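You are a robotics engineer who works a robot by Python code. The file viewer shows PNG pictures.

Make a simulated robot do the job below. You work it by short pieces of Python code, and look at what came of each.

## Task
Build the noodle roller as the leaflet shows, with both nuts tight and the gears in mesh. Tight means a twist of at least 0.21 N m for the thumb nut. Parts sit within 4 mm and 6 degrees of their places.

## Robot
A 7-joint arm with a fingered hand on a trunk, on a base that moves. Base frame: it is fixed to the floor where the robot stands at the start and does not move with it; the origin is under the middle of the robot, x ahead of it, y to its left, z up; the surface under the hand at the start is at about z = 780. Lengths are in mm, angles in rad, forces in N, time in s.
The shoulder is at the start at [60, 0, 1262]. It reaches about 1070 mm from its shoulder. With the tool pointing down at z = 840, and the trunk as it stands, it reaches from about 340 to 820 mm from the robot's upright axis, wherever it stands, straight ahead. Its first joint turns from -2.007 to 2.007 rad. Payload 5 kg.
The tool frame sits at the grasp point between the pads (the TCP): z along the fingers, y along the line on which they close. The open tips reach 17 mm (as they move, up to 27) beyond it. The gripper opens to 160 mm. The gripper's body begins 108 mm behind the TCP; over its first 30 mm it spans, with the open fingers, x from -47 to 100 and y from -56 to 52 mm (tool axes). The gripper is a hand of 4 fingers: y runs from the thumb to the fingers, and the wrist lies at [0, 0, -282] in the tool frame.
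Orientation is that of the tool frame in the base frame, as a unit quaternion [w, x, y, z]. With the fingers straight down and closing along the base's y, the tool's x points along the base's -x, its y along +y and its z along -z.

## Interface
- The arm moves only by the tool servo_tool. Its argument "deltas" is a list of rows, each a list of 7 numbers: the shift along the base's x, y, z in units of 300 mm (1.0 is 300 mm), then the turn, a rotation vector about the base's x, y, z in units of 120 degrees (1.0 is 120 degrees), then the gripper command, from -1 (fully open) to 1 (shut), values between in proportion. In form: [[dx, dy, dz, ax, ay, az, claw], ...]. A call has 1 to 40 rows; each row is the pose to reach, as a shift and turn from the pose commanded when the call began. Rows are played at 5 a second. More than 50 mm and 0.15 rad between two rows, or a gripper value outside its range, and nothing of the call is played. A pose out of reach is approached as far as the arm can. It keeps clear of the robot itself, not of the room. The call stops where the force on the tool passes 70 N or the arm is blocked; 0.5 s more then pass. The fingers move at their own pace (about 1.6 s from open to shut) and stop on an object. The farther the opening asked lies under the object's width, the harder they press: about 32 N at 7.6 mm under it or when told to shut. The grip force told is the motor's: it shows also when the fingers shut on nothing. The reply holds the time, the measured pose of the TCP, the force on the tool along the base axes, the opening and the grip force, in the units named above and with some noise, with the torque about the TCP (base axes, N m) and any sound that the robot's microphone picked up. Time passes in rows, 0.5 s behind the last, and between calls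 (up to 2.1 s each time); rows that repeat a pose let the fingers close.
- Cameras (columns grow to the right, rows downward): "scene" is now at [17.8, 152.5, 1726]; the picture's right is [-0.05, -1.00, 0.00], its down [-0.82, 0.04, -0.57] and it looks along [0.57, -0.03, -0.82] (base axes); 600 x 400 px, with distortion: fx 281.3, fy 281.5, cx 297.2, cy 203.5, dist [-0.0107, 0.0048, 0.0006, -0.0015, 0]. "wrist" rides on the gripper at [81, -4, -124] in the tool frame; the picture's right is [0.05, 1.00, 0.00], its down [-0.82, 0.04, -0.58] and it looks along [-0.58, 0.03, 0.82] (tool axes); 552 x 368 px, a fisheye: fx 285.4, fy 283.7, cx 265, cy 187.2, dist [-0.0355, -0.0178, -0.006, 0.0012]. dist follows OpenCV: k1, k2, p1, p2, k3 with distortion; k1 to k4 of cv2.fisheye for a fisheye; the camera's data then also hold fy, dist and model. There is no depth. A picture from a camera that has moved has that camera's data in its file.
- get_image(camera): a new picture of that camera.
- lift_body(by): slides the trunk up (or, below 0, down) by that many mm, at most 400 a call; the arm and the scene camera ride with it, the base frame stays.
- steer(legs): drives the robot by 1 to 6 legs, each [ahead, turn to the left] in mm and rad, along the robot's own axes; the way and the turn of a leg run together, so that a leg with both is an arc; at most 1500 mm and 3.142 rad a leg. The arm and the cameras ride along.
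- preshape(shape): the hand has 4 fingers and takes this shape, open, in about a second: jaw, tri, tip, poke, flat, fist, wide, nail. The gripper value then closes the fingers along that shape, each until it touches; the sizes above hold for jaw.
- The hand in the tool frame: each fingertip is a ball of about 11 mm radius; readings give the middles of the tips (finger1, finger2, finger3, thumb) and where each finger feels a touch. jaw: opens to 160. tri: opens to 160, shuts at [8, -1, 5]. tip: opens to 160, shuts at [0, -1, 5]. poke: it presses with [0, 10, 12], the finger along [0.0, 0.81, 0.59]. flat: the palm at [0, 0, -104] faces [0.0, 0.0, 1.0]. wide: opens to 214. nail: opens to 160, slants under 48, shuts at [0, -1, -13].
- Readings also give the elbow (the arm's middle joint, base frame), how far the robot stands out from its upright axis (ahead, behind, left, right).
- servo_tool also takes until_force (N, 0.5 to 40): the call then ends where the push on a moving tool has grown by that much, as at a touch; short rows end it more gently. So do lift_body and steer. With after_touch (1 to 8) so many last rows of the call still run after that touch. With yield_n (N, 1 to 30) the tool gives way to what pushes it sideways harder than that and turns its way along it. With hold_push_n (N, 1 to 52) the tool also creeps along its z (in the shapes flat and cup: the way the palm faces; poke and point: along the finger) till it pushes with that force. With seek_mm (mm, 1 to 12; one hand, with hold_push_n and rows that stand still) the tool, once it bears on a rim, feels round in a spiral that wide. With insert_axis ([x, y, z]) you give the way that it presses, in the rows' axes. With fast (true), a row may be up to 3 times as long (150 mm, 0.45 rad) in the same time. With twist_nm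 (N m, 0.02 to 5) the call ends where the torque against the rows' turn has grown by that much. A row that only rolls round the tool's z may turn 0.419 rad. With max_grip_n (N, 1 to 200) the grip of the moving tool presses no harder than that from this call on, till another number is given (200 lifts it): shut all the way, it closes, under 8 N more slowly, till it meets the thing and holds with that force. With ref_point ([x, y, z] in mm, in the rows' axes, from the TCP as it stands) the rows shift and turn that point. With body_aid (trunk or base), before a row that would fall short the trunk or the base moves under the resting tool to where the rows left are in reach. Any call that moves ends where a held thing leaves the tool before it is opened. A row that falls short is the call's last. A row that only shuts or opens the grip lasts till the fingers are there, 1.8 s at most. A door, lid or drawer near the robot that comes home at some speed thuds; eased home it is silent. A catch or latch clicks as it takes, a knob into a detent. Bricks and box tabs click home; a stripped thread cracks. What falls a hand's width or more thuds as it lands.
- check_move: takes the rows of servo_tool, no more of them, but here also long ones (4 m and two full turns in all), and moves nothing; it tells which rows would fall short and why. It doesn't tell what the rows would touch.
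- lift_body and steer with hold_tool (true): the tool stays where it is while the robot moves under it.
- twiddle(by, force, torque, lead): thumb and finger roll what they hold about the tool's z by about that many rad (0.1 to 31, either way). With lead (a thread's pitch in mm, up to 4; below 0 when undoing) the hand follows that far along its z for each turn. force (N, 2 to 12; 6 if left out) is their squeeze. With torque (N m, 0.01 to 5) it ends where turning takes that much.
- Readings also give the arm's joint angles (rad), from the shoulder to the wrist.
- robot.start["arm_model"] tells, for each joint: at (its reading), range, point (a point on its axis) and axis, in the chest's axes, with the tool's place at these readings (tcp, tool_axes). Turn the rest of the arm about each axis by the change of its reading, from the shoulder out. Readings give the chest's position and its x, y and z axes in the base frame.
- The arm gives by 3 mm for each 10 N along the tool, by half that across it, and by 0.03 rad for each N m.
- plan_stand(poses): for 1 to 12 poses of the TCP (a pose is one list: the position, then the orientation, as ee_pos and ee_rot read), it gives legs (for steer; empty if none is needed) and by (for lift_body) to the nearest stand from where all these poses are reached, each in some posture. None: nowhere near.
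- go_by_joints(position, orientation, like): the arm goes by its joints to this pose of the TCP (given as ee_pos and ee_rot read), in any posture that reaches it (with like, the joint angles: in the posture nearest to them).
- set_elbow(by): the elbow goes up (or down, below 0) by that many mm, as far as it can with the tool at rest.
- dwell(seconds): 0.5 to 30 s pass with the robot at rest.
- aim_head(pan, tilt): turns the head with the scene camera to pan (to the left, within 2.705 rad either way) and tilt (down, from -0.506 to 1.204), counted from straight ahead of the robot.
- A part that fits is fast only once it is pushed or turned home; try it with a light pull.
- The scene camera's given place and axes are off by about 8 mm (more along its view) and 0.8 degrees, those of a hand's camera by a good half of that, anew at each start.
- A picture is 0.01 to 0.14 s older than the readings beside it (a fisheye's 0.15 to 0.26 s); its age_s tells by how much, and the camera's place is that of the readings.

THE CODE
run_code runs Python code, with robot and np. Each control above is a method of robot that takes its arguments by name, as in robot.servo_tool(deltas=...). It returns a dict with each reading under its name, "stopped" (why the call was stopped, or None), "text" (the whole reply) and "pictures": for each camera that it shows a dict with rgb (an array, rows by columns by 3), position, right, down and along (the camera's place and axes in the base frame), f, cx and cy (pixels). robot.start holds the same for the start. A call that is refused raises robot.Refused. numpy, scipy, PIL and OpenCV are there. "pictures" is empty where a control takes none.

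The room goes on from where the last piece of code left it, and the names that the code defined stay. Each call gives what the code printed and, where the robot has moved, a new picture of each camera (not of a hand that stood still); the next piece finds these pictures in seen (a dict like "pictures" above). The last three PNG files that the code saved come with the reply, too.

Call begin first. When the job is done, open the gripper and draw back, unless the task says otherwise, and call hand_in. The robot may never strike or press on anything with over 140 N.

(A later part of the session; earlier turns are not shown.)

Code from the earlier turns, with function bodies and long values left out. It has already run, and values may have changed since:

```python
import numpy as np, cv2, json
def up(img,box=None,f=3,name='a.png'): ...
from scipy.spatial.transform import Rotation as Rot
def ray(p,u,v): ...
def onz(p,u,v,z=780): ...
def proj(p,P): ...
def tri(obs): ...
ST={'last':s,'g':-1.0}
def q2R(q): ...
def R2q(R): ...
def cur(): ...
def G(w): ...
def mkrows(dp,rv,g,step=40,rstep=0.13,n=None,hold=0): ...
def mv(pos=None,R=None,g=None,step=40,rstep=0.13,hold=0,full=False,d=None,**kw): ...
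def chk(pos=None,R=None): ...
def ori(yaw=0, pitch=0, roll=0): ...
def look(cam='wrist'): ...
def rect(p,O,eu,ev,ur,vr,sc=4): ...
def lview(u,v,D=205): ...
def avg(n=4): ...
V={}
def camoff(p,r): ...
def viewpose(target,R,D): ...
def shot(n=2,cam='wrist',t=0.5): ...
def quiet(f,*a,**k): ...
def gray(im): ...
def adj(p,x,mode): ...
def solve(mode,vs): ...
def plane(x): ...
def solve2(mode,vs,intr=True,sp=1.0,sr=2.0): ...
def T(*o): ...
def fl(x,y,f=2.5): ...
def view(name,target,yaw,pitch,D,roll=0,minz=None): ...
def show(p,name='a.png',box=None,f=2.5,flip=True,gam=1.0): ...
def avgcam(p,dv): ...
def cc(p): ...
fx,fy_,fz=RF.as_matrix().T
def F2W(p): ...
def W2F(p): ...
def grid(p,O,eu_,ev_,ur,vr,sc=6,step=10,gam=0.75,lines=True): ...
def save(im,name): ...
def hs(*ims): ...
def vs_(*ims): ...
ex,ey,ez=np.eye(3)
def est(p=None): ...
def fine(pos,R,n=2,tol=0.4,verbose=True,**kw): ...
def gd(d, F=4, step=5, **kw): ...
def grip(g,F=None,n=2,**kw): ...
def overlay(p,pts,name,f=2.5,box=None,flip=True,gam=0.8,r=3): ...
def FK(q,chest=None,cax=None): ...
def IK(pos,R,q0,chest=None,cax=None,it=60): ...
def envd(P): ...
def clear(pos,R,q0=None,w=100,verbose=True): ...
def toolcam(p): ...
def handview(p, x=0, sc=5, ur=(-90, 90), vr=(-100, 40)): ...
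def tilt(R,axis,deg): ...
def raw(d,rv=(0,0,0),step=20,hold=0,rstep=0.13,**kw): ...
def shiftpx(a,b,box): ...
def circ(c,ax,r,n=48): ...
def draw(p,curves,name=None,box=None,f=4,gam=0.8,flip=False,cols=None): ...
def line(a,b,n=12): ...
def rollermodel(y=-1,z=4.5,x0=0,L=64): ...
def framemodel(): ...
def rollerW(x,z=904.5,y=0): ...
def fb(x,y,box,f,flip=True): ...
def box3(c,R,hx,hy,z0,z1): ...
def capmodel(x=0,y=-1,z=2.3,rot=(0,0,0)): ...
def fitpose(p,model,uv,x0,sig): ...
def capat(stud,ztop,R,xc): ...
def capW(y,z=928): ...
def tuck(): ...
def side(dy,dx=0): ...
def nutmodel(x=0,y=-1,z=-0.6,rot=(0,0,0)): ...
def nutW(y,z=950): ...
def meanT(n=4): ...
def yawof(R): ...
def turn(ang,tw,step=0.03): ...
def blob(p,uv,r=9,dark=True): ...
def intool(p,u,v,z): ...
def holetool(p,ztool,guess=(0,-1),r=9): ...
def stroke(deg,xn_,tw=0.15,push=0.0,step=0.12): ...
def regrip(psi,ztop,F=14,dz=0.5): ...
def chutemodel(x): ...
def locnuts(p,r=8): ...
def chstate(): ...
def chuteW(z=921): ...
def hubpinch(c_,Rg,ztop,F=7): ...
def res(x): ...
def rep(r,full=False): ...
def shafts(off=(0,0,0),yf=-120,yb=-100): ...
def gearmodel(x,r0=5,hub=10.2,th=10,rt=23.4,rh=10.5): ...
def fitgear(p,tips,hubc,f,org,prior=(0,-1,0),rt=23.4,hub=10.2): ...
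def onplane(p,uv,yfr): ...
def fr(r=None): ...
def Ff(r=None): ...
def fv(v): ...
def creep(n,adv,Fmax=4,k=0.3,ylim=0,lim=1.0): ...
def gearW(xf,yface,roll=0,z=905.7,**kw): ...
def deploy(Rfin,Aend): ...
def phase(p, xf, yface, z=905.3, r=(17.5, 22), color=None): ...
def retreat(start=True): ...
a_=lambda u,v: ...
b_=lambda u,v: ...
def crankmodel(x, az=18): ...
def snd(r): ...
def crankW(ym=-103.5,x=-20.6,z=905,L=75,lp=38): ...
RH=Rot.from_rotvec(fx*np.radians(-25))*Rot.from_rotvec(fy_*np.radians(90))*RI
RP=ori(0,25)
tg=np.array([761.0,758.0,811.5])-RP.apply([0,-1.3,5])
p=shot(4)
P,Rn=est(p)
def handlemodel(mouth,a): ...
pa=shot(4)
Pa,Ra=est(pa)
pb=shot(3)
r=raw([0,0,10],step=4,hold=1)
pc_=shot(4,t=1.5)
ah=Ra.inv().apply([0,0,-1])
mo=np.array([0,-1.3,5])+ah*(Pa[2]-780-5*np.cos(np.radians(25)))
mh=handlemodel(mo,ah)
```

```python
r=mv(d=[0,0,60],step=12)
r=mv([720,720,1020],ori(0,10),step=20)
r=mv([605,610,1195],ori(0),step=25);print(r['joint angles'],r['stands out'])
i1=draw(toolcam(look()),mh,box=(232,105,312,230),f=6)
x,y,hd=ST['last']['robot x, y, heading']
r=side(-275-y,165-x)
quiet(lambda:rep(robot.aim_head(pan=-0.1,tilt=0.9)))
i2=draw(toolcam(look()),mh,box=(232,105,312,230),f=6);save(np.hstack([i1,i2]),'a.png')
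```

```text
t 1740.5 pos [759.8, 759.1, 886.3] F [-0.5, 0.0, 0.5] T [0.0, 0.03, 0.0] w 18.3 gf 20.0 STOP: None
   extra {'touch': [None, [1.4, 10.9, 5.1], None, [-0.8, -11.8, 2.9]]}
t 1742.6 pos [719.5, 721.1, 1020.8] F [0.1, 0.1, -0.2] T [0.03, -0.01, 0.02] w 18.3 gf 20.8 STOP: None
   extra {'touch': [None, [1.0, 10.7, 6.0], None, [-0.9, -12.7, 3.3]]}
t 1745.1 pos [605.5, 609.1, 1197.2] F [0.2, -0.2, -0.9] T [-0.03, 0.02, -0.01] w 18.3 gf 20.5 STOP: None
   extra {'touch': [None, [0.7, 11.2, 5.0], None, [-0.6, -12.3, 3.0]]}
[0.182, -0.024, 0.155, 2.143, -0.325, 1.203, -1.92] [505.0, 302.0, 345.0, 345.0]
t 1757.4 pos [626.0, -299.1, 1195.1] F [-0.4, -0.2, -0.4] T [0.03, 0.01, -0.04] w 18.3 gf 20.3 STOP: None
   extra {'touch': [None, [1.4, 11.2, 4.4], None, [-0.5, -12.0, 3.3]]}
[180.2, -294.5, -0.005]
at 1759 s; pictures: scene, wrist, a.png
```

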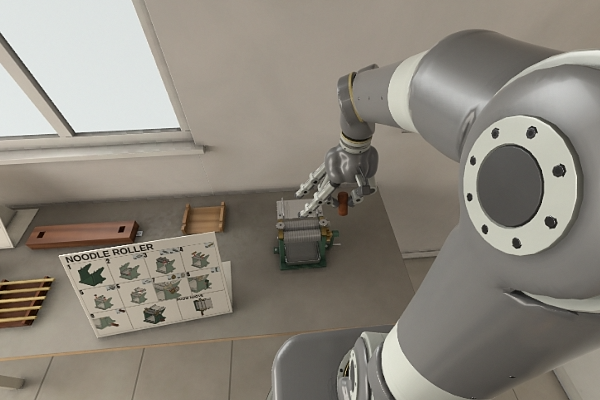

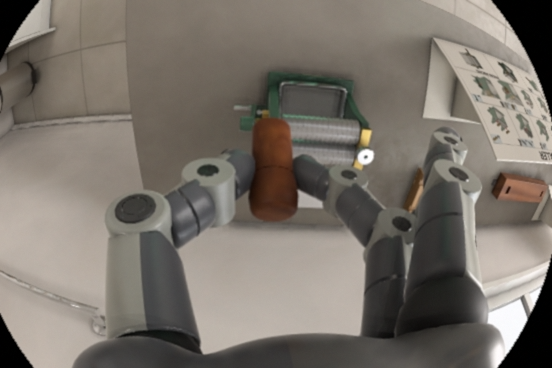

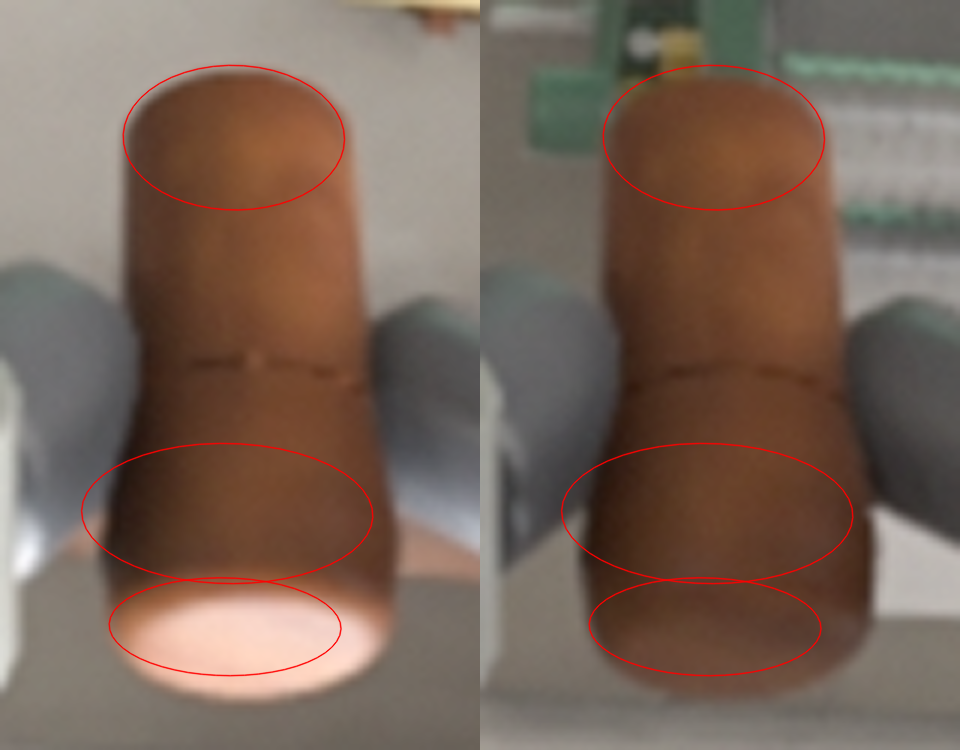

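```python
r=rep(robot.lift_body(by=1162-ST['last']['chest position'][2]))
r=mv([680,-400,1070],ori(-90),step=20,rstep=0.11);print(r['joint angles'])
RH2=Rot.from_rotvec([0,0,np.radians(-1.4)])*RH
r=mv(F2W([-22,-230,960]),RH2,step=20,rstep=0.1);print(r['joint angles'],r['elbow'])
r=rep(robot.set_elbow(by=-70));print(r['joint angles'],r['elbow'])
r=mv(F2W([-22,-212,860]),RH2,step=15);print(r['joint angles'],r['elbow'])
r=mv(F2W([-22,-208,834]),RH2,step=6,until_force=4)
P,Rn=fine(F2W([-22,-208,832]),RH2,n=2,until_force=4)
p=shot(4);V['h4']=p;print(W2F(est(p)[0]),p['r']['fingertips'])
def pinW(x=-22.3,z=829.5,ye=-143): return [circ(F2W([x,ye,z]),fy_,4),circ(F2W([x,-110,z]),fy_,4)]
draw(p,pinW(),'a.png',box=(235,50,310,150),f=10,gam=0.7)
draw(toolcam(p),mh,'b.png',box=(232,105,312,230),f=6,gam=0.7);
```

```text
t 1760.4 pos [626.2, -300.4, 1097.8] F [-0.6, -0.2, -0.4] T [0.0, 0.05, -0.01] w 18.3 gf 19.7 STOP: None
   extra {'touch': [None, [1.5, 11.5, 4.9], None, [-1.1, -11.9, 3.1]]}
t 1763.8 pos [680.8, -400.8, 1069.7] F [0.0, 0.0, -0.7] T [0.03, 0.01, -0.02] w 18.3 gf 19.9 STOP: None
   extra {'touch': [None, [0.6, 10.8, 4.9], None, [-1.2, -11.6, 3.5]]}
[0.206, 0.168, -0.04, 1.991, -0.305, 1.145, -0.557]
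t 1766.6 pos [711.5, -443.0, 960.2] F [-0.3, 0.6, -0.1] T [0.02, 0.02, 0.01] w 18.3 gf 20.3 STOP: None
   extra {'touch': [None, [1.1, 10.7, 4.1], None, [-0.8, -12.1, 2.7]]}
[0.84, 0.953, 0.171, 1.51, 0.075, 1.876, -1.59] [467.7, -534.9, 1359.3]
t 1768.3 pos [711.4, -443.5, 959.8] F [0.0, -0.3, 0.8] T [-0.01, -0.02, 0.0] w 18.3 gf 19.5 STOP: None
   extra {'touch': [None, [0.8, 11.2, 4.5], None, [-1.1, -12.0, 2.2]]}
[1.295, 1.192, 0.892, 1.513, -0.37, 1.628, -1.054] [370.4, -639.7, 1284.9]
t 1770.2 pos [711.5, -424.4, 858.0] F [0.0, 0.1, -0.2] T [-0.01, -0.01, 0.01] w 18.3 gf 19.8 STOP: None
   extra {'touch': [None, [0.9, 11.1, 5.5], None, [-1.7, -12.3, 2.8]]}
[1.236, 1.351, 0.806, 1.471, -0.367, 1.499, -1.087] [394.1, -644.9, 1219.7]
t 1771.5 pos [711.3, -422.3, 836.2] F [-0.9, 0.6, 0.8] T [-0.01, -0.01, 0.0] w 18.3 gf 20.1 STOP: None
   extra {'touch': [None, [0.8, 11.0, 4.5], None, [-1.1, -12.0, 2.7]]}
at [ 712.52 -421.92  832.05] err [ 0.51 -0.37  0.05] roterr(mrad) [ 1.06 -2.37 -0.82] F [0.27, 0.19, -0.13]
[ -21.49 -208.42  832.05] [[30.1, 102.6, 1.4], [-0.5, 17.9, 5.8], [-29.9, 106.8, -0.9], [-0.5, -21.2, 3.2]]
at 1775 s; pictures: scene, wrist, a.png, b.png
```

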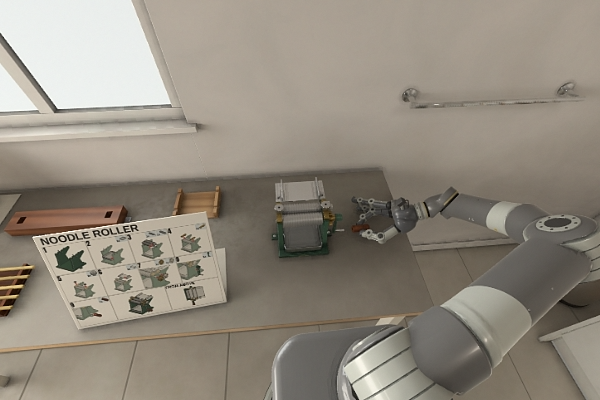

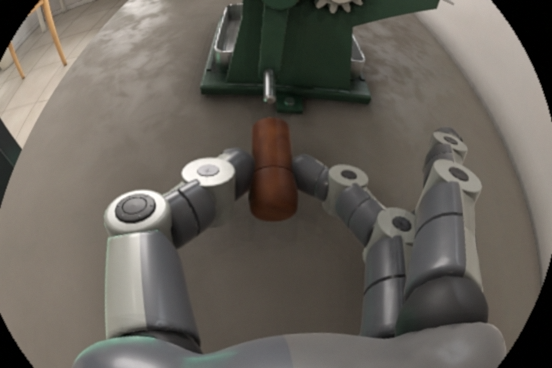

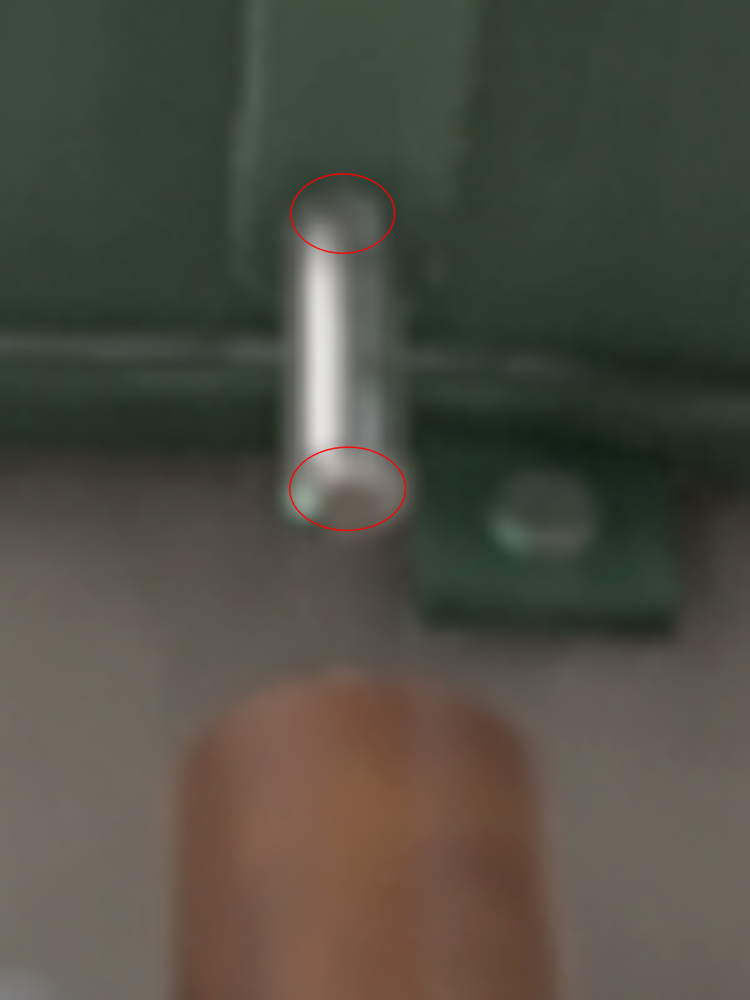

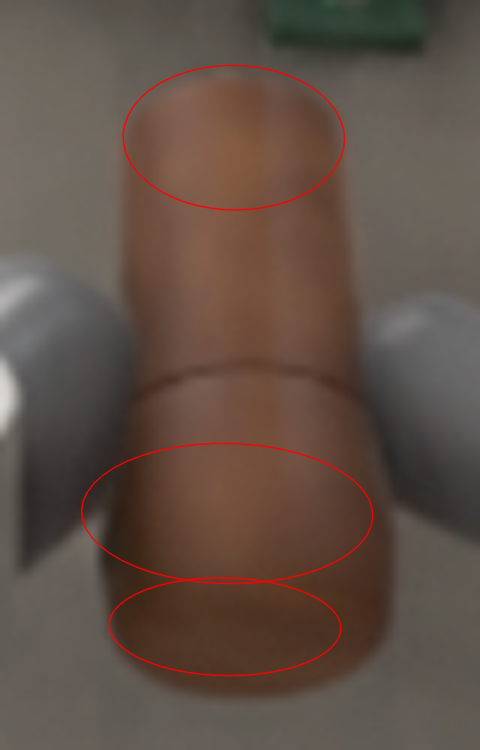

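```python
mo2=np.array([13.1,-1.3,33.8]);off=RH2.apply(mo2);print(off)
tg=F2W([-22.5,-149,829.2])-off;print(W2F(tg))
r=mv(tg-fy_*4,RH2,step=8,until_force=3)
P,Rn=fine(tg,RH2,n=3,tol=0.5)
p=shot(3);i1=draw(p,pinW(-22.5,829.2),box=(235,60,310,160),f=8,gam=0.7);print(W2F(est(p)[0]))
r=robot.dwell(seconds=1.5);ST['last']=r;F0=np.array(r['mean force']);print(F0)
r=raw(fy_*9,step=1.2,until_force=2);print(fr(),r['stopped'])
p=shot(3);print(W2F(est(p)[0]),Ff(),p['r']['torque'])
i2=draw(p,pinW(-22.5,829.2),box=(235,60,310,160),f=8,gam=0.7);save(np.hstack([i1,i2]),'a.png')
draw(toolcam(p),mh,'b.png',box=(232,105,312,230),f=6,gam=0.7);
```

```text
[ 0.12 36.19 -2.41]
[ -22.08 -185.19  831.61]
t 1776.1 pos [711.9, -404.9, 831.5] F [0.0, 0.0, 0.1] T [-0.02, 0.01, 0.03] w 18.3 gf 19.7 STOP: None
   extra {'touch': [None, [0.6, 10.7, 5.6], None, [-0.2, -12.0, 2.7]]}
at [ 712.13 -399.82  830.44] err [-0.14 -1.08 -1.17] roterr(mrad) [-0.08 -2.36 -0.92] F [-0.03, 0.3, 0.18]
[ -22.21 -186.27  830.44]
[-0.03 -0.11 -0.13]
frame pos [ -21.5 -175.6  831.1] F [0.2 0.3 0.8] None
[ -22.38 -175.38  830.31] [ 0.14  0.05 -0.31] [0.01, 0.0, 0.0]
at 1785 s; pictures: scene, wrist, a.png, b.png
```

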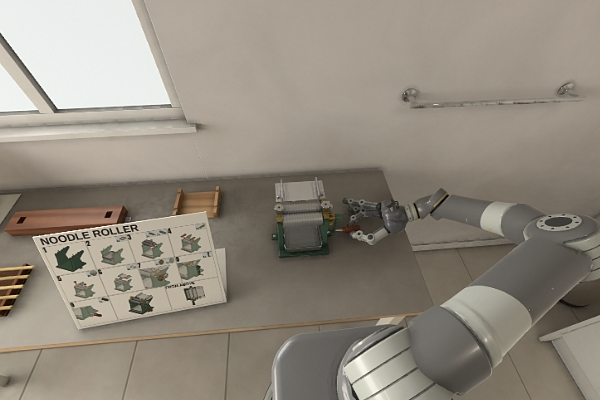

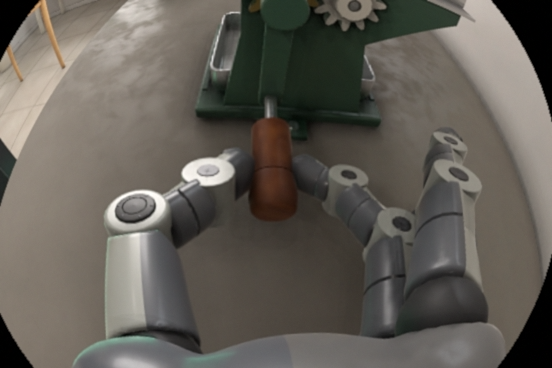

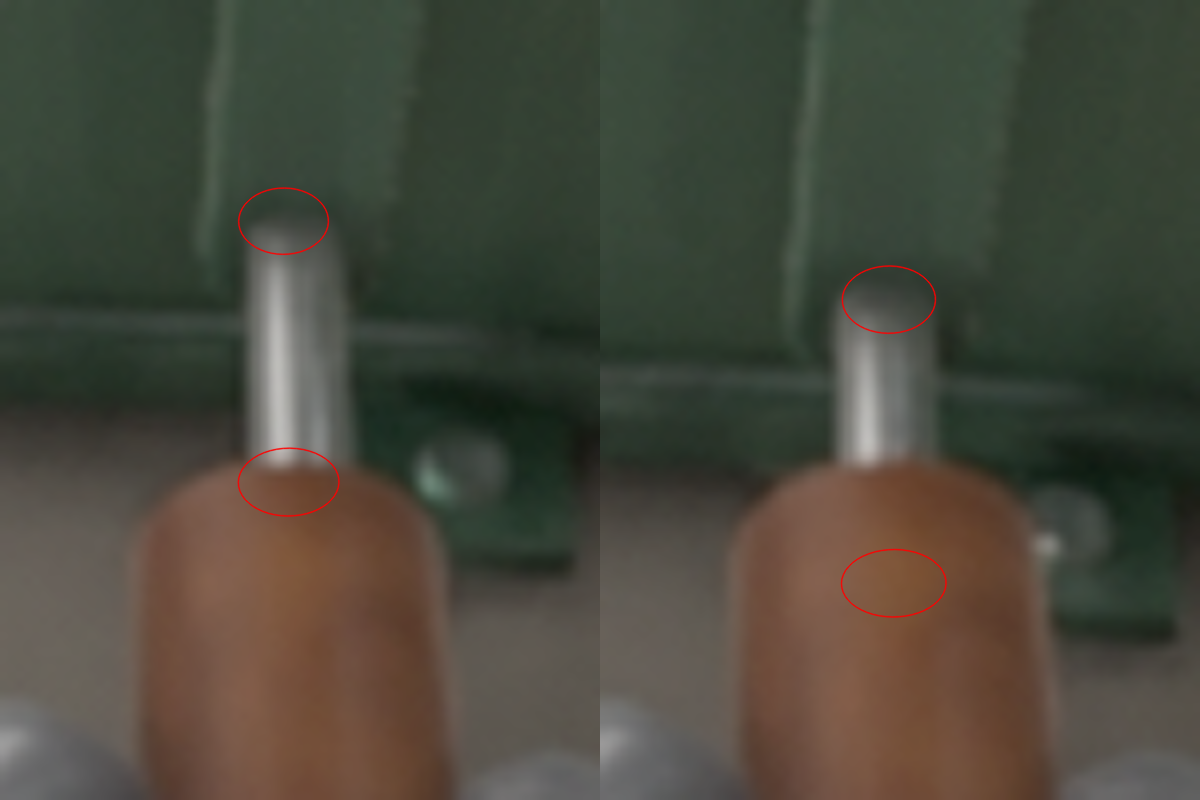

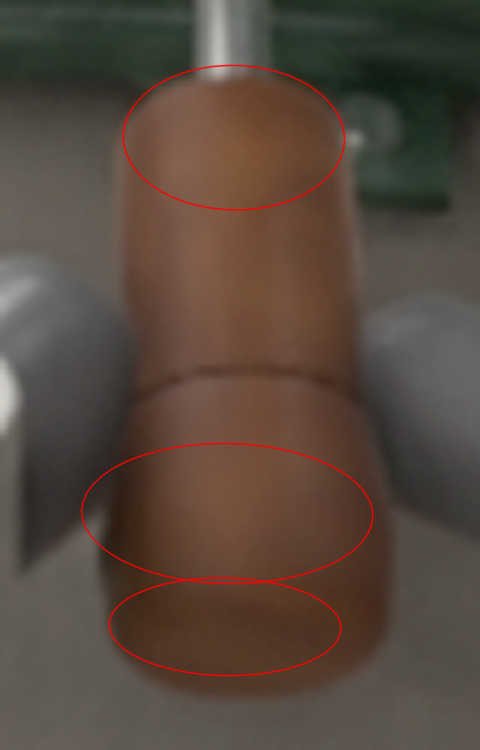

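```python
creep(6,2.0,ylim=-140,k=0.35,Fmax=3)
if Ff()[1]>-2: creep(9,2.0,ylim=-143,k=0.35,Fmax=3)
p=shot(3);print(W2F(est(p)[0]),Ff(),p['r']['torque'])
draw(p,pinW(-22.5,829.2),'a.png',box=(215,20,335,230),f=5,gam=0.7);
```

```text
[ -22.  -171.8  831.3] [ 0.2  0.  -0.3] [-0.02, 0.03, -0.04] 18.4 None
[ -22.4 -170.9  830.3] [-0.1 -0.2  0.4] [0.01, 0.0, -0.02] 18.4 None
[ -21.8 -168.8  830.9] [ 0.4 -0.2  0.8] [-0.02, -0.01, -0.05] 18.4 None
[ -22.2 -167.   831.7] [ 0.4  0.4 -0. ] [-0.02, 0.01, -0.02] 18.4 None
[ -22.  -166.3  830.4] [ 0.6 -0.5  0.6] [0.03, -0.01, 0.02] 18.4 None
[ -21.9 -163.   830.6] [ 0.2 -0.3  0.7] [0.01, 0.02, 0.01] 18.4 None
[ -21.7 -161.7  830.9] [ 0.7 -0.6  0.9] [0.03, -0.02, -0.03] 18.4 None
[ -21.4 -159.3  831.2] [ 0.5 -0.1 -0.1] [-0.03, -0.01, -0.03] 18.4 None
[ -20.9 -157.9  831. ] [ 0.2 -0.   0.5] [-0.02, 0.01, -0.03] 18.4 None
[ -20.1 -154.8  829. ] [-0.1 -0.2  0.7] [0.04, 0.02, -0.02] 18.4 None
[ -20.6 -152.8  832.3] [ 0.   0.3 -0.2] [0.0, 0.01, -0.04] 18.4 None
[ -20.7 -151.9  832.7] [ 0.3 -1.3 -2.6] [-0.01, -0.01, -0.02] 18.4 None
[ -20.2 -148.   831.5] [-0.2 -1.1 -1.7] [-0.03, 0.02, -0.02] 18.4 None
[ -21.1 -147.7  832. ] [ 0.3 -2.1  1.4] [0.01, 0.05, -0.05] 18.6 None
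[ -20.9 -147.4  832.2] [ 0.  -4.7 -0.6] [0.0, 0.01, -0.03] 18.7 None
[ -21.5  -146.68  831.2 ] [ 0.35 -5.59 -1.2 ] [-0.01, 0.02, -0.04]
at 1799 s; pictures: scene, wrist, a.png
```

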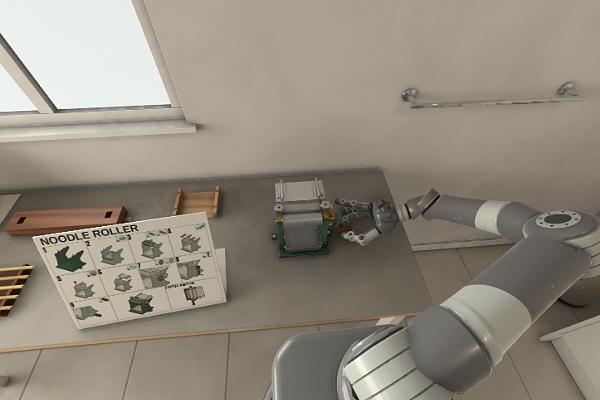

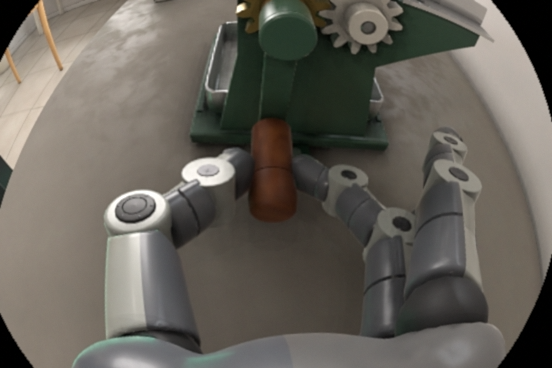

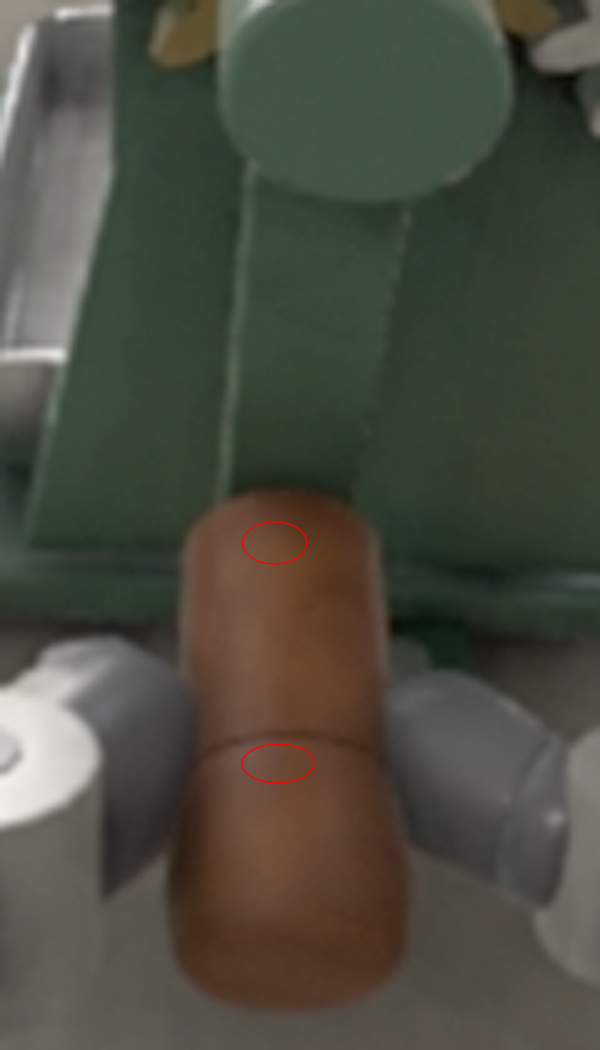

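```python
for i in range(7):
    F=Ff();r=raw(fv([0.15*F[0],1.2,0.15*F[2]]),hold=3);print(W2F(r['ee_pos']).round(1),Ff().round(1),r['torque'],r['grip_width'],snd(r))
    if Ff()[1]<-12 or r['stopped']: break
for i in range(12):
    F=Ff();r=raw(fv([0.15*F[0],-1.5 if F[1]<-2 else -1.0,0.15*F[2]]),hold=3);y_=W2F(r['ee_pos'])[1];print('pull',W2F(r['ee_pos']).round(1),Ff().round(1),r['grip_width'],snd(r))
    if Ff()[1]>3.5 or y_<-152 or r['stopped']: break
```

```text
[ -22.3 -145.4  830.4] [ 0.4 -6.9 -0.4] [-0.02, 0.01, -0.05] 18.7 []
[ -21.8 -145.3  830.3] [-0.5 -8.   1.1] [0.0, 0.02, 0.0] 19.0 []
[ -21.5 -145.1  831.4] [-0.9 -9.   1.4] [0.01, 0.02, 0.02] 19.2 []
[ -21.3 -144.8  831.3] [ -1.  -12.5   1.6] [-0.01, -0.03, -0.02] 19.3 []
pull [ -21.4 -145.   831.5] [  0.8 -10.   -1. ] 19.3 []
pull [ -21.6 -145.1  831.4] [ 1.2 -7.9  0.4] 19.3 []
pull [ -21.5 -145.2  831.4] [-0.3 -5.8  0.8] 19.3 []
pull [ -21.4 -145.5  831.4] [-0.1 -2.5  0.6] 19.3 []
pull [ -20.3 -147.3  830.7] [ 0.5 -0.9  1.1] 19.2 []
pull [ -21.6 -147.1  830.5] [1.1 1.9 0.8] 19.3 []
pull [ -22.6 -148.   831.7] [0.9 3.8 3.4] 19.3 []
at 1808 s; pictures: scene, wrist
```

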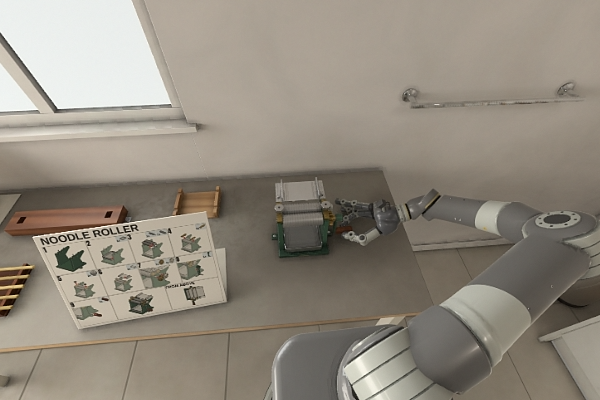

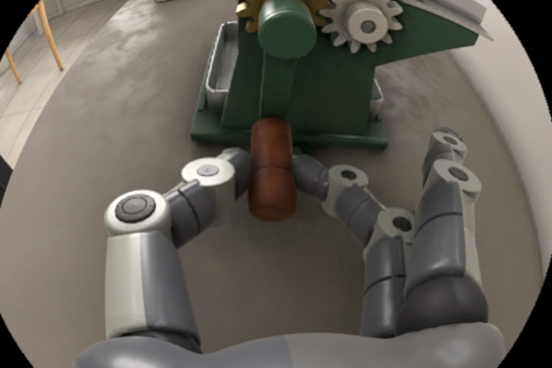

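```python
for i in range(10):
    F=Ff();r=raw(fv([0.2*F[0],1.5,0.2*F[2]]),hold=2);print(W2F(r['ee_pos']).round(1),Ff().round(1),snd(r))
    if Ff()[1]<-9 or r['stopped']: break
for i in range(6):
    F=Ff();r=raw(fv([0.2*F[0],max(-2.0,0.4*F[1]),0.2*F[2]]),hold=2);print(W2F(r['ee_pos']).round(1),Ff().round(1))
    if Ff()[1]>-1.5: break
r=grip(G(48),n=3)
r=raw(-fy_*30+[0,0,20],step=4,until_force=3);print(fr(),r['stopped'])
if not r['stopped']:
    r=raw(-fy_*25+[0,0,10],step=10,hold=1);print(fr(),r['stopped'])
    r=grip(G(100),n=3)
p=shot(4);V['h6']=p;print(W2F(est(p)[0]))
draw(p,handlemodel(F2W([-21.5,-111,829.3]),fy_),'a.png',box=(215,0,345,190),f=6,gam=0.7);
```

```text
[ -21.2 -148.1  831.1] [-0.1  1.7 -0.6] []
[ -20.9 -147.8  830.8] [ 0.  -2.  -2.6] []
[ -20.5 -147.6  830.7] [ 0.  -3.7 -1.3] []
[ -20.9 -147.4  830.6] [-0.  -5.6 -0.8] []
[ -21.5 -145.6  831.5] [ 0.4 -8.8 -1. ] []
[ -21.  -145.4  831.4] [ -1.4 -10.9  -1.2] []
[ -21.2 -145.7  831.4] [ 0.7 -6.7 -0.7]
[ -22.1 -146.7  831.8] [ 0.6 -3.2 -2.7]
[ -21.8 -146.9  831.8] [ 0.  -2.6 -0.9]
[ -21.8 -147.   831.8] [ 0.2 -2.5 -0.5]
[ -21.7 -147.2  831.6] [ 0.3 -0.3  2.4]
t 1818.4 pos [713.2, -360.5, 830.7] F [0.1, -0.6, -0.2] T [-0.02, 0.01, 0.01] w 48.8 gf 0.0 STOP: None
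   extra {'mean force': [0.02, -0.41, 0.76]}
   tips [[30.4, 124.2, -15.2], [-0.4, 34.8, 5.7], [-30.6, 122.2, -11.9], [-0.4, -36.6, 4.4]] {}
frame pos [ -21.9 -179.   850.8] F [-0.3 -0.9  0.9] None
frame pos [ -22.2 -202.2  859. ] F [-1.   0.3 -0.1] None
t 1823.6 pos [711.8, -415.7, 859.1] F [0.4, 1.3, 0.7] T [0.02, -0.02, 0.0] w 96.0 gf 0.1 STOP: None
   extra {'mean force': [0.17, 0.16, -0.13]}
   tips [[30.4, 124.2, -15.2], [0.0, 60.0, 6.1], [-30.9, 124.8, -15.4], [1.0, -61.8, 5.1]] {}
[ -22.48 -203.11  858.39]
at 1824 s; pictures: scene, wrist, a.png
```

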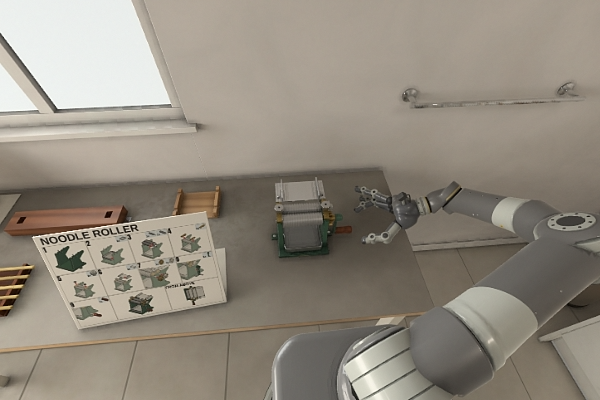

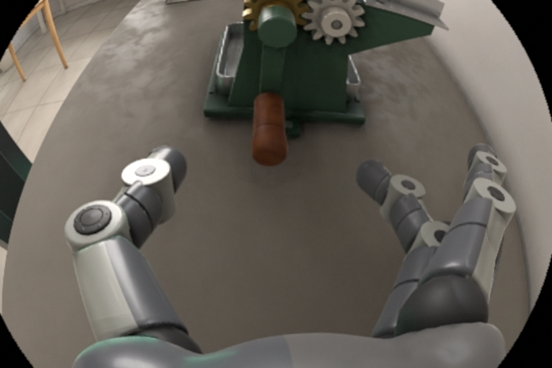

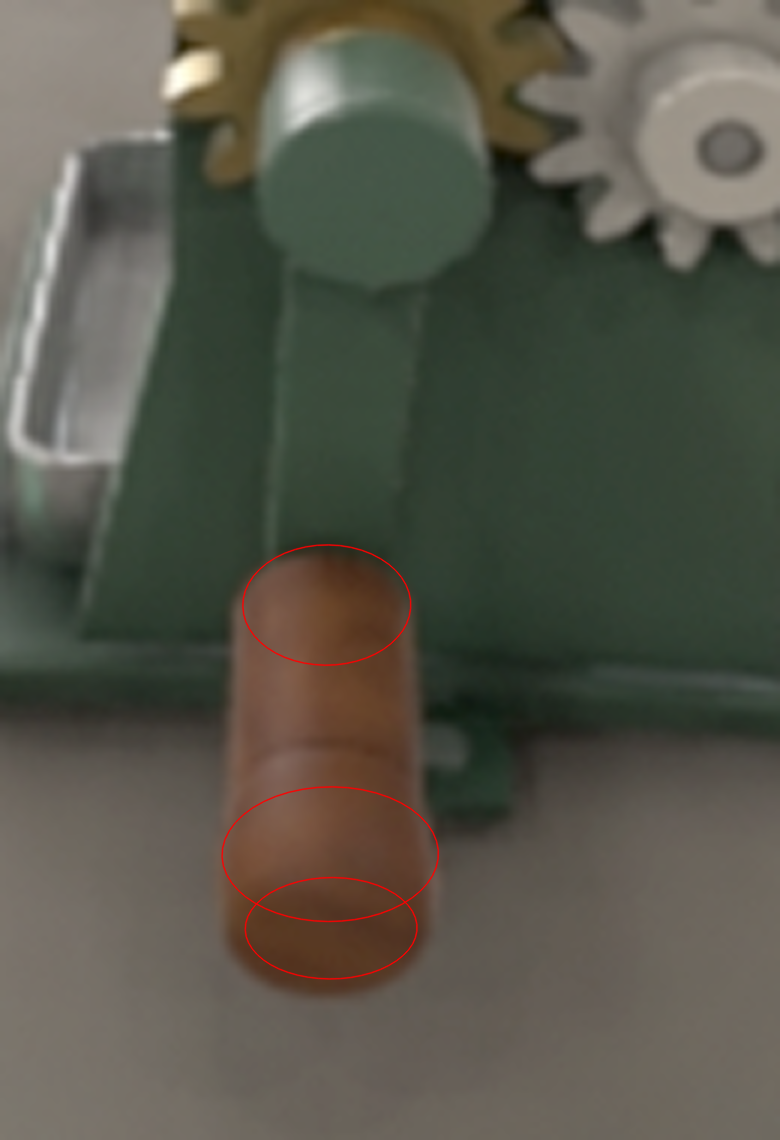

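```python
r=mv(F2W([-21,-235,940]),RH,step=20)
r=mv(F2W([-30,-220,1040]),ori(-90),step=20,rstep=0.1)
r=mv(F2W([-90,-140,1050]),ori(0,0),step=20,rstep=0.12);print(r['joint angles'])
r=grip(-1,n=2)
r=mv(F2W([-85,-110,1000]),ori(-0.85,0),step=20)
p=shot(4);V['f1']=p
save(grid(p,F2W([-21.5,0,0]),-fy_,ez,(55,185),(795,960),sc=6,step=5,lines=False),'a.png')
r=mv(F2W([-60,-5,1020]),ori(-0.85,0),step=20)
p=shot(4);V['f2']=p;print(locnuts(p))
draw(p,[],'b.png',box=(110,50,410,310),f=4,flip=True);
```

```text
t 1825.7 pos [713.4, -449.3, 940.7] F [0.4, 0.3, 0.2] T [0.0, 0.02, -0.02] w 96.1 gf 0.1 STOP: None
t 1828.6 pos [704.4, -434.5, 1040.2] F [-0.4, 0.1, -0.4] T [-0.03, -0.02, 0.02] w 96.1 gf 0.2 STOP: None
t 1831.8 pos [645.1, -351.9, 1050.2] F [0.1, 0.2, -0.8] T [0.03, -0.01, 0.0] w 96.1 gf 0.0 STOP: None
[1.307, 0.267, 1.278, 2.149, -0.616, 1.096, -1.714]
t 1833.0 pos [645.3, -352.1, 1050.1] F [-0.5, 0.2, -0.1] T [0.0, 0.01, -0.02] w 159.5 gf 0.0 STOP: None
   extra {'mean force': [0.2, -0.1, 0.01]}
   tips [[30.4, 124.2, -15.2], [-0.1, 90.7, 6.4], [-30.9, 124.8, -15.4], [-0.1, -92.6, 3.9]] {}
t 1834.2 pos [649.5, -322.1, 1000.5] F [-0.9, 0.3, -0.2] T [0.04, -0.04, 0.01] w 159.5 gf 0.1 STOP: None
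t 1836.3 pos [677.4, -216.4, 1020.3] F [0.3, 0.1, -0.9] T [-0.03, 0.0, -0.02] w 159.5 gf 0.0 STOP: None
[ 0.52 -0.27 -0.07 -1.48]
at 1837 s; pictures: scene, wrist, a.png, b.png
```

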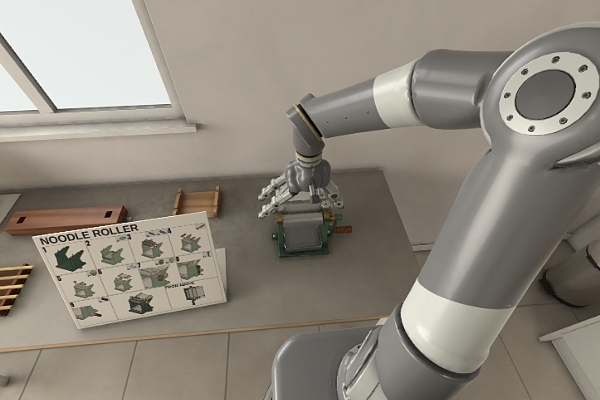

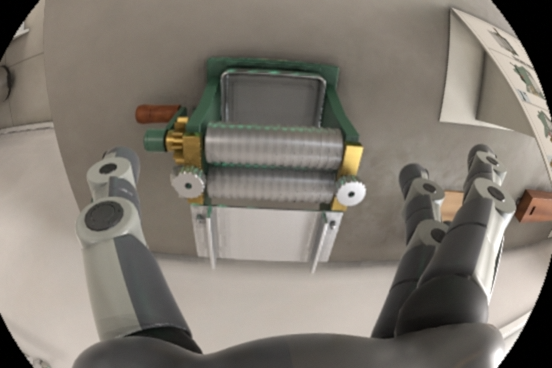

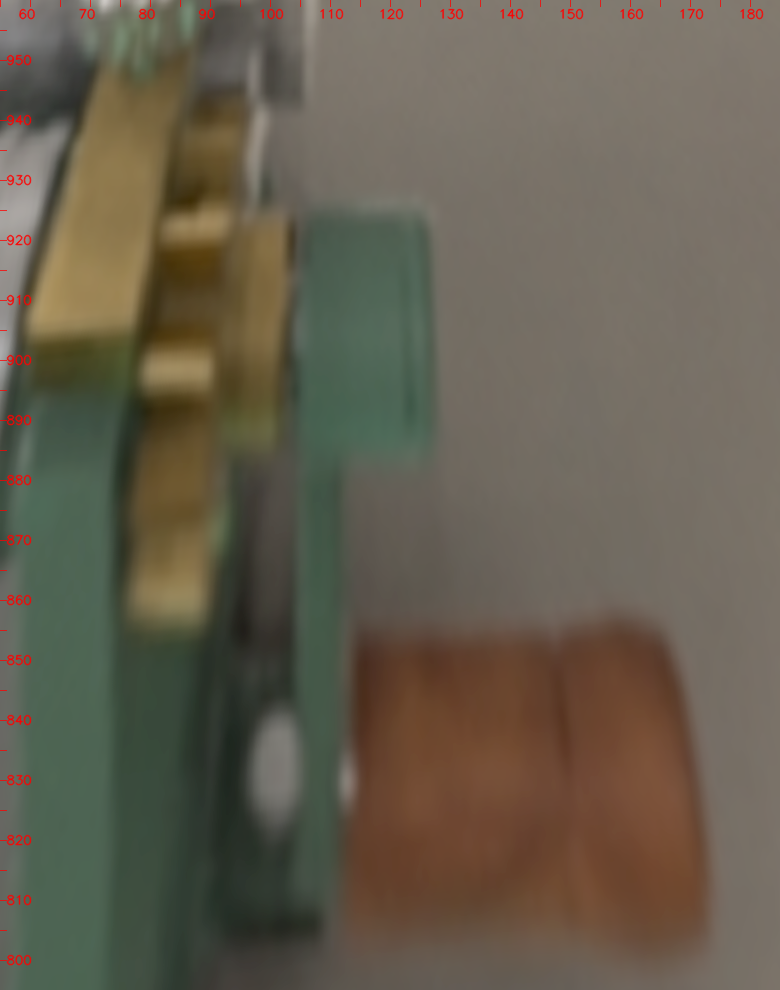

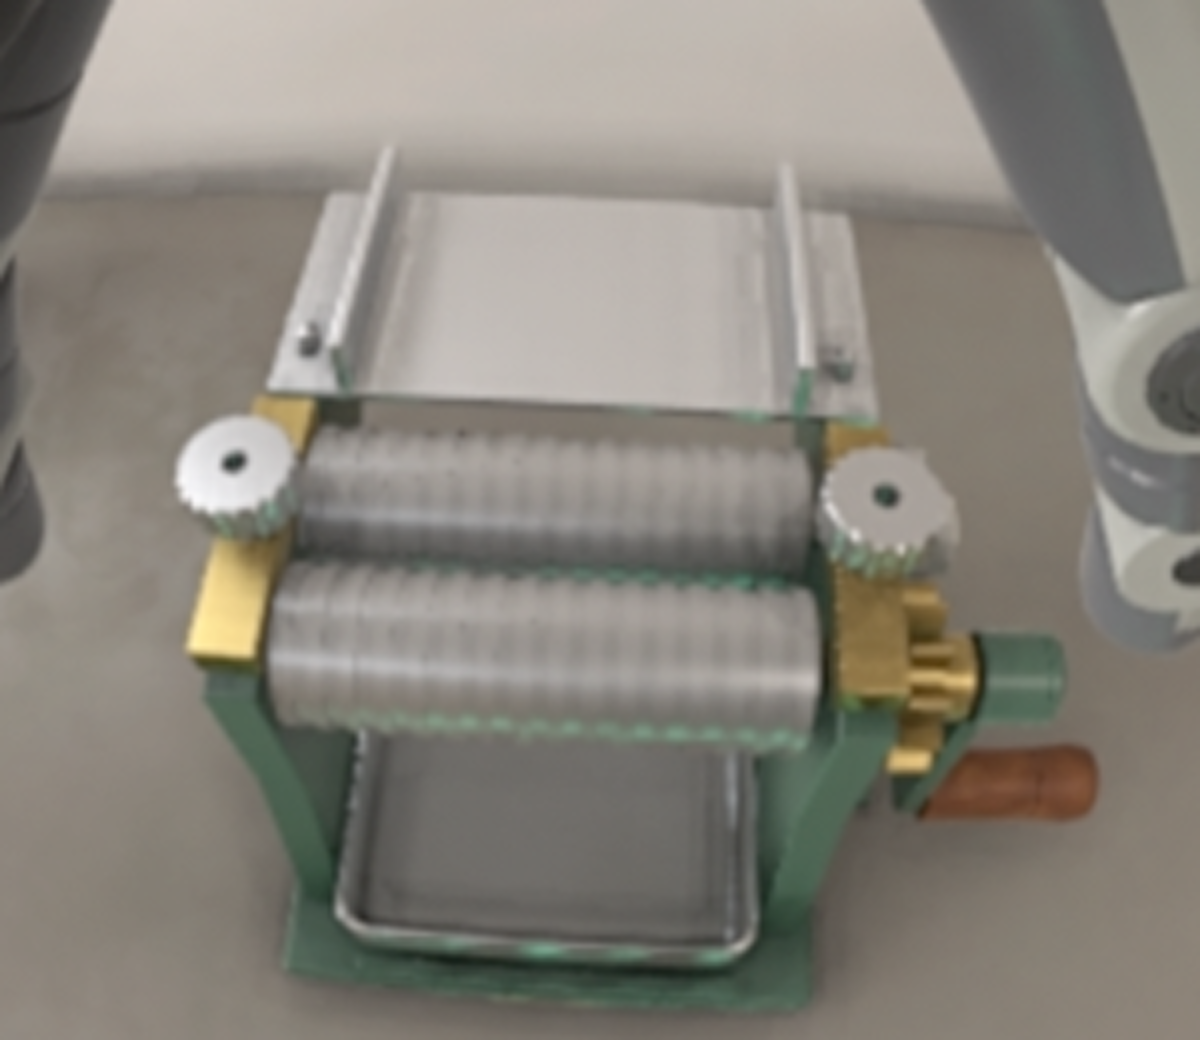

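```python
print(list(V.keys()))
save(grid(V['f2'],F2W([0,0,905]),-fy_,fx,(-100,135),(-60,60),sc=5,step=10,lines=False),'a.png')
# top view over the gears
R=ori(-0.85,-20);t=viewpose(F2W([10,-100,905]),R,250);print(W2F(t));clear(t,R,w=124);chk(t,R)
```

```text
['b1', 'b2', 'f1', 'f2', 'f3', 'f4', 'f5', 'f6', 't1', 'c1', 't2', 'f7', 'f8', 'f9', 's1', 's2', 'r1', 'r2', 'r3', 'a1', 'a2', 'k0', 'k2', 'k1', 'l1', 'l2', 'l3', 'l4', 'l5', 'n1', 'n2', 'n3', 'a3', 'n4', 'c2', 'a4', 'g1', 'g2', 'g3', 'g0', 'g4', 'bg1', 'wg1', 'wg2', 'w1', 'w2', 'w3', 'w4', 'ck0', 'ck1', 'tri', 'ck2', 'k3', 'k4', 'k5', 'h1', 'h2', 'h3', 'h4', 'h6']
[ -19.54 -102.37 1002.64]
IK err 0.1 [ 0.67  0.73  0.88  1.67 -0.98  1.64 -1.69] {'leaf': (232, 'f1'), 'wall': (173, 'wrist'), 'sill': (395, 'f3'), 'table': (203, 'f3')}
every row is in reach
fingertips at the last pose, as now bent (base frame): [[695.0, -193.0, 1026.0], [715.0, -226.0, 995.0], [751.0, -194.0, 1005.0], [712.0, -410.0, 998.0]]
at 1837 s; pictures: scene, wrist, a.png
```

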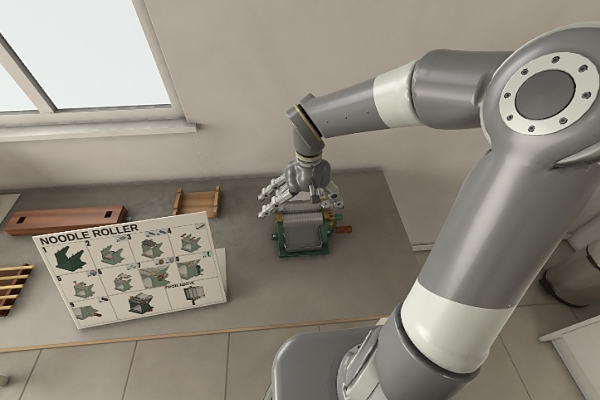

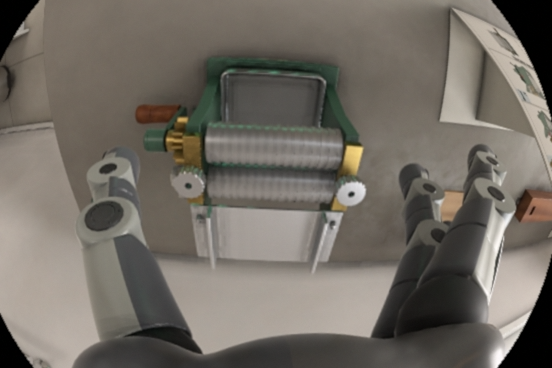

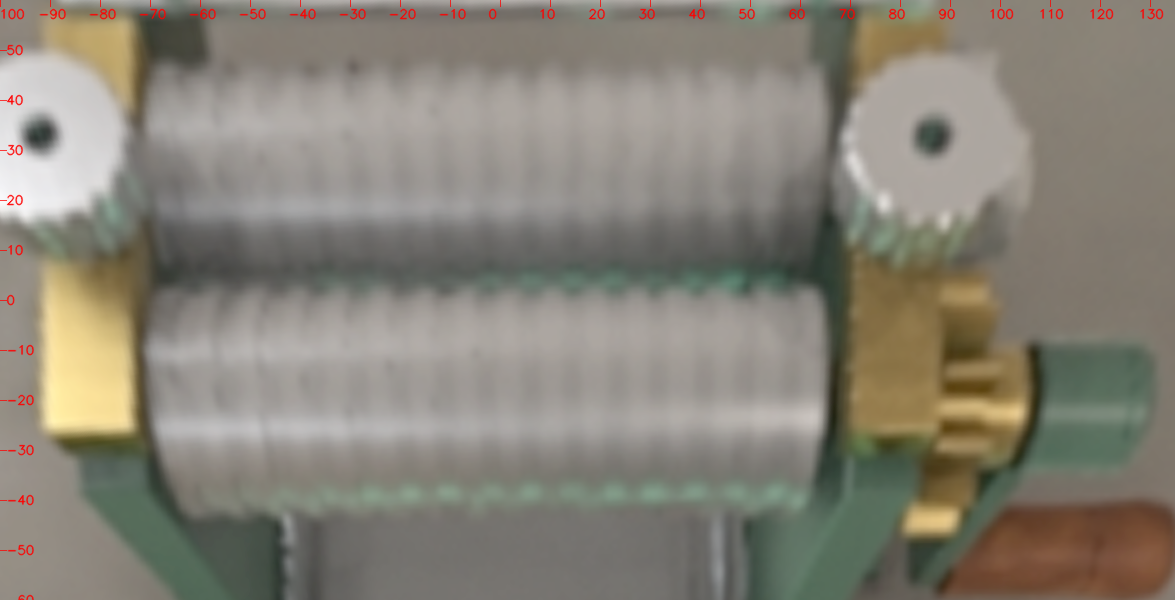

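```python
r=mv(t+[0,0,8],R,step=20,rstep=0.1)
p=shot(4);V['f3']=p
save(grid(p,F2W([0,0,915]),-fy_,fx,(55,175),(-60,60),sc=8,step=5,lines=False),'a.png')
r=mv([620,-330,1110],ori(0),step=25,rstep=0.1)
r=rep(robot.lift_body(by=1262-r['chest position'][2]))
quiet(lambda:rep(robot.aim_head(pan=0.35,tilt=0.9)))
ps=shot(4,cam='scene');V['fs']=ps
a0=np.array([522,41,780.]);b0=np.array([487,458,780.]);c0=np.array([671.5,51,1043.])
e1=(a0-b0)/np.linalg.norm(a0-b0);e2=c0-a0;e2-=e1*(e2@e1);e2/=np.linalg.norm(e2)
save(grid(ps,b0,e1,e2,(-10,430),(-10,315),sc=3,step=1000,lines=False),'b.png')
```

```text
t 1838.4 pos [715.1, -317.0, 1008.5] F [0.4, -0.1, -0.4] T [0.01, 0.0, 0.01] w 159.5 gf 0.1 STOP: None
t 1840.6 pos [617.3, -331.0, 1113.6] F [0.4, -0.3, -1.1] T [-0.04, -0.02, 0.01] w 159.5 gf 0.0 STOP: None
t 1842.4 pos [617.8, -331.1, 1211.2] F [0.1, 1.6, 0.7] T [-0.01, -0.01, 0.01] w 159.5 gf 0.0 STOP: None
at 1844 s; pictures: scene, wrist, a.png, b.png
```

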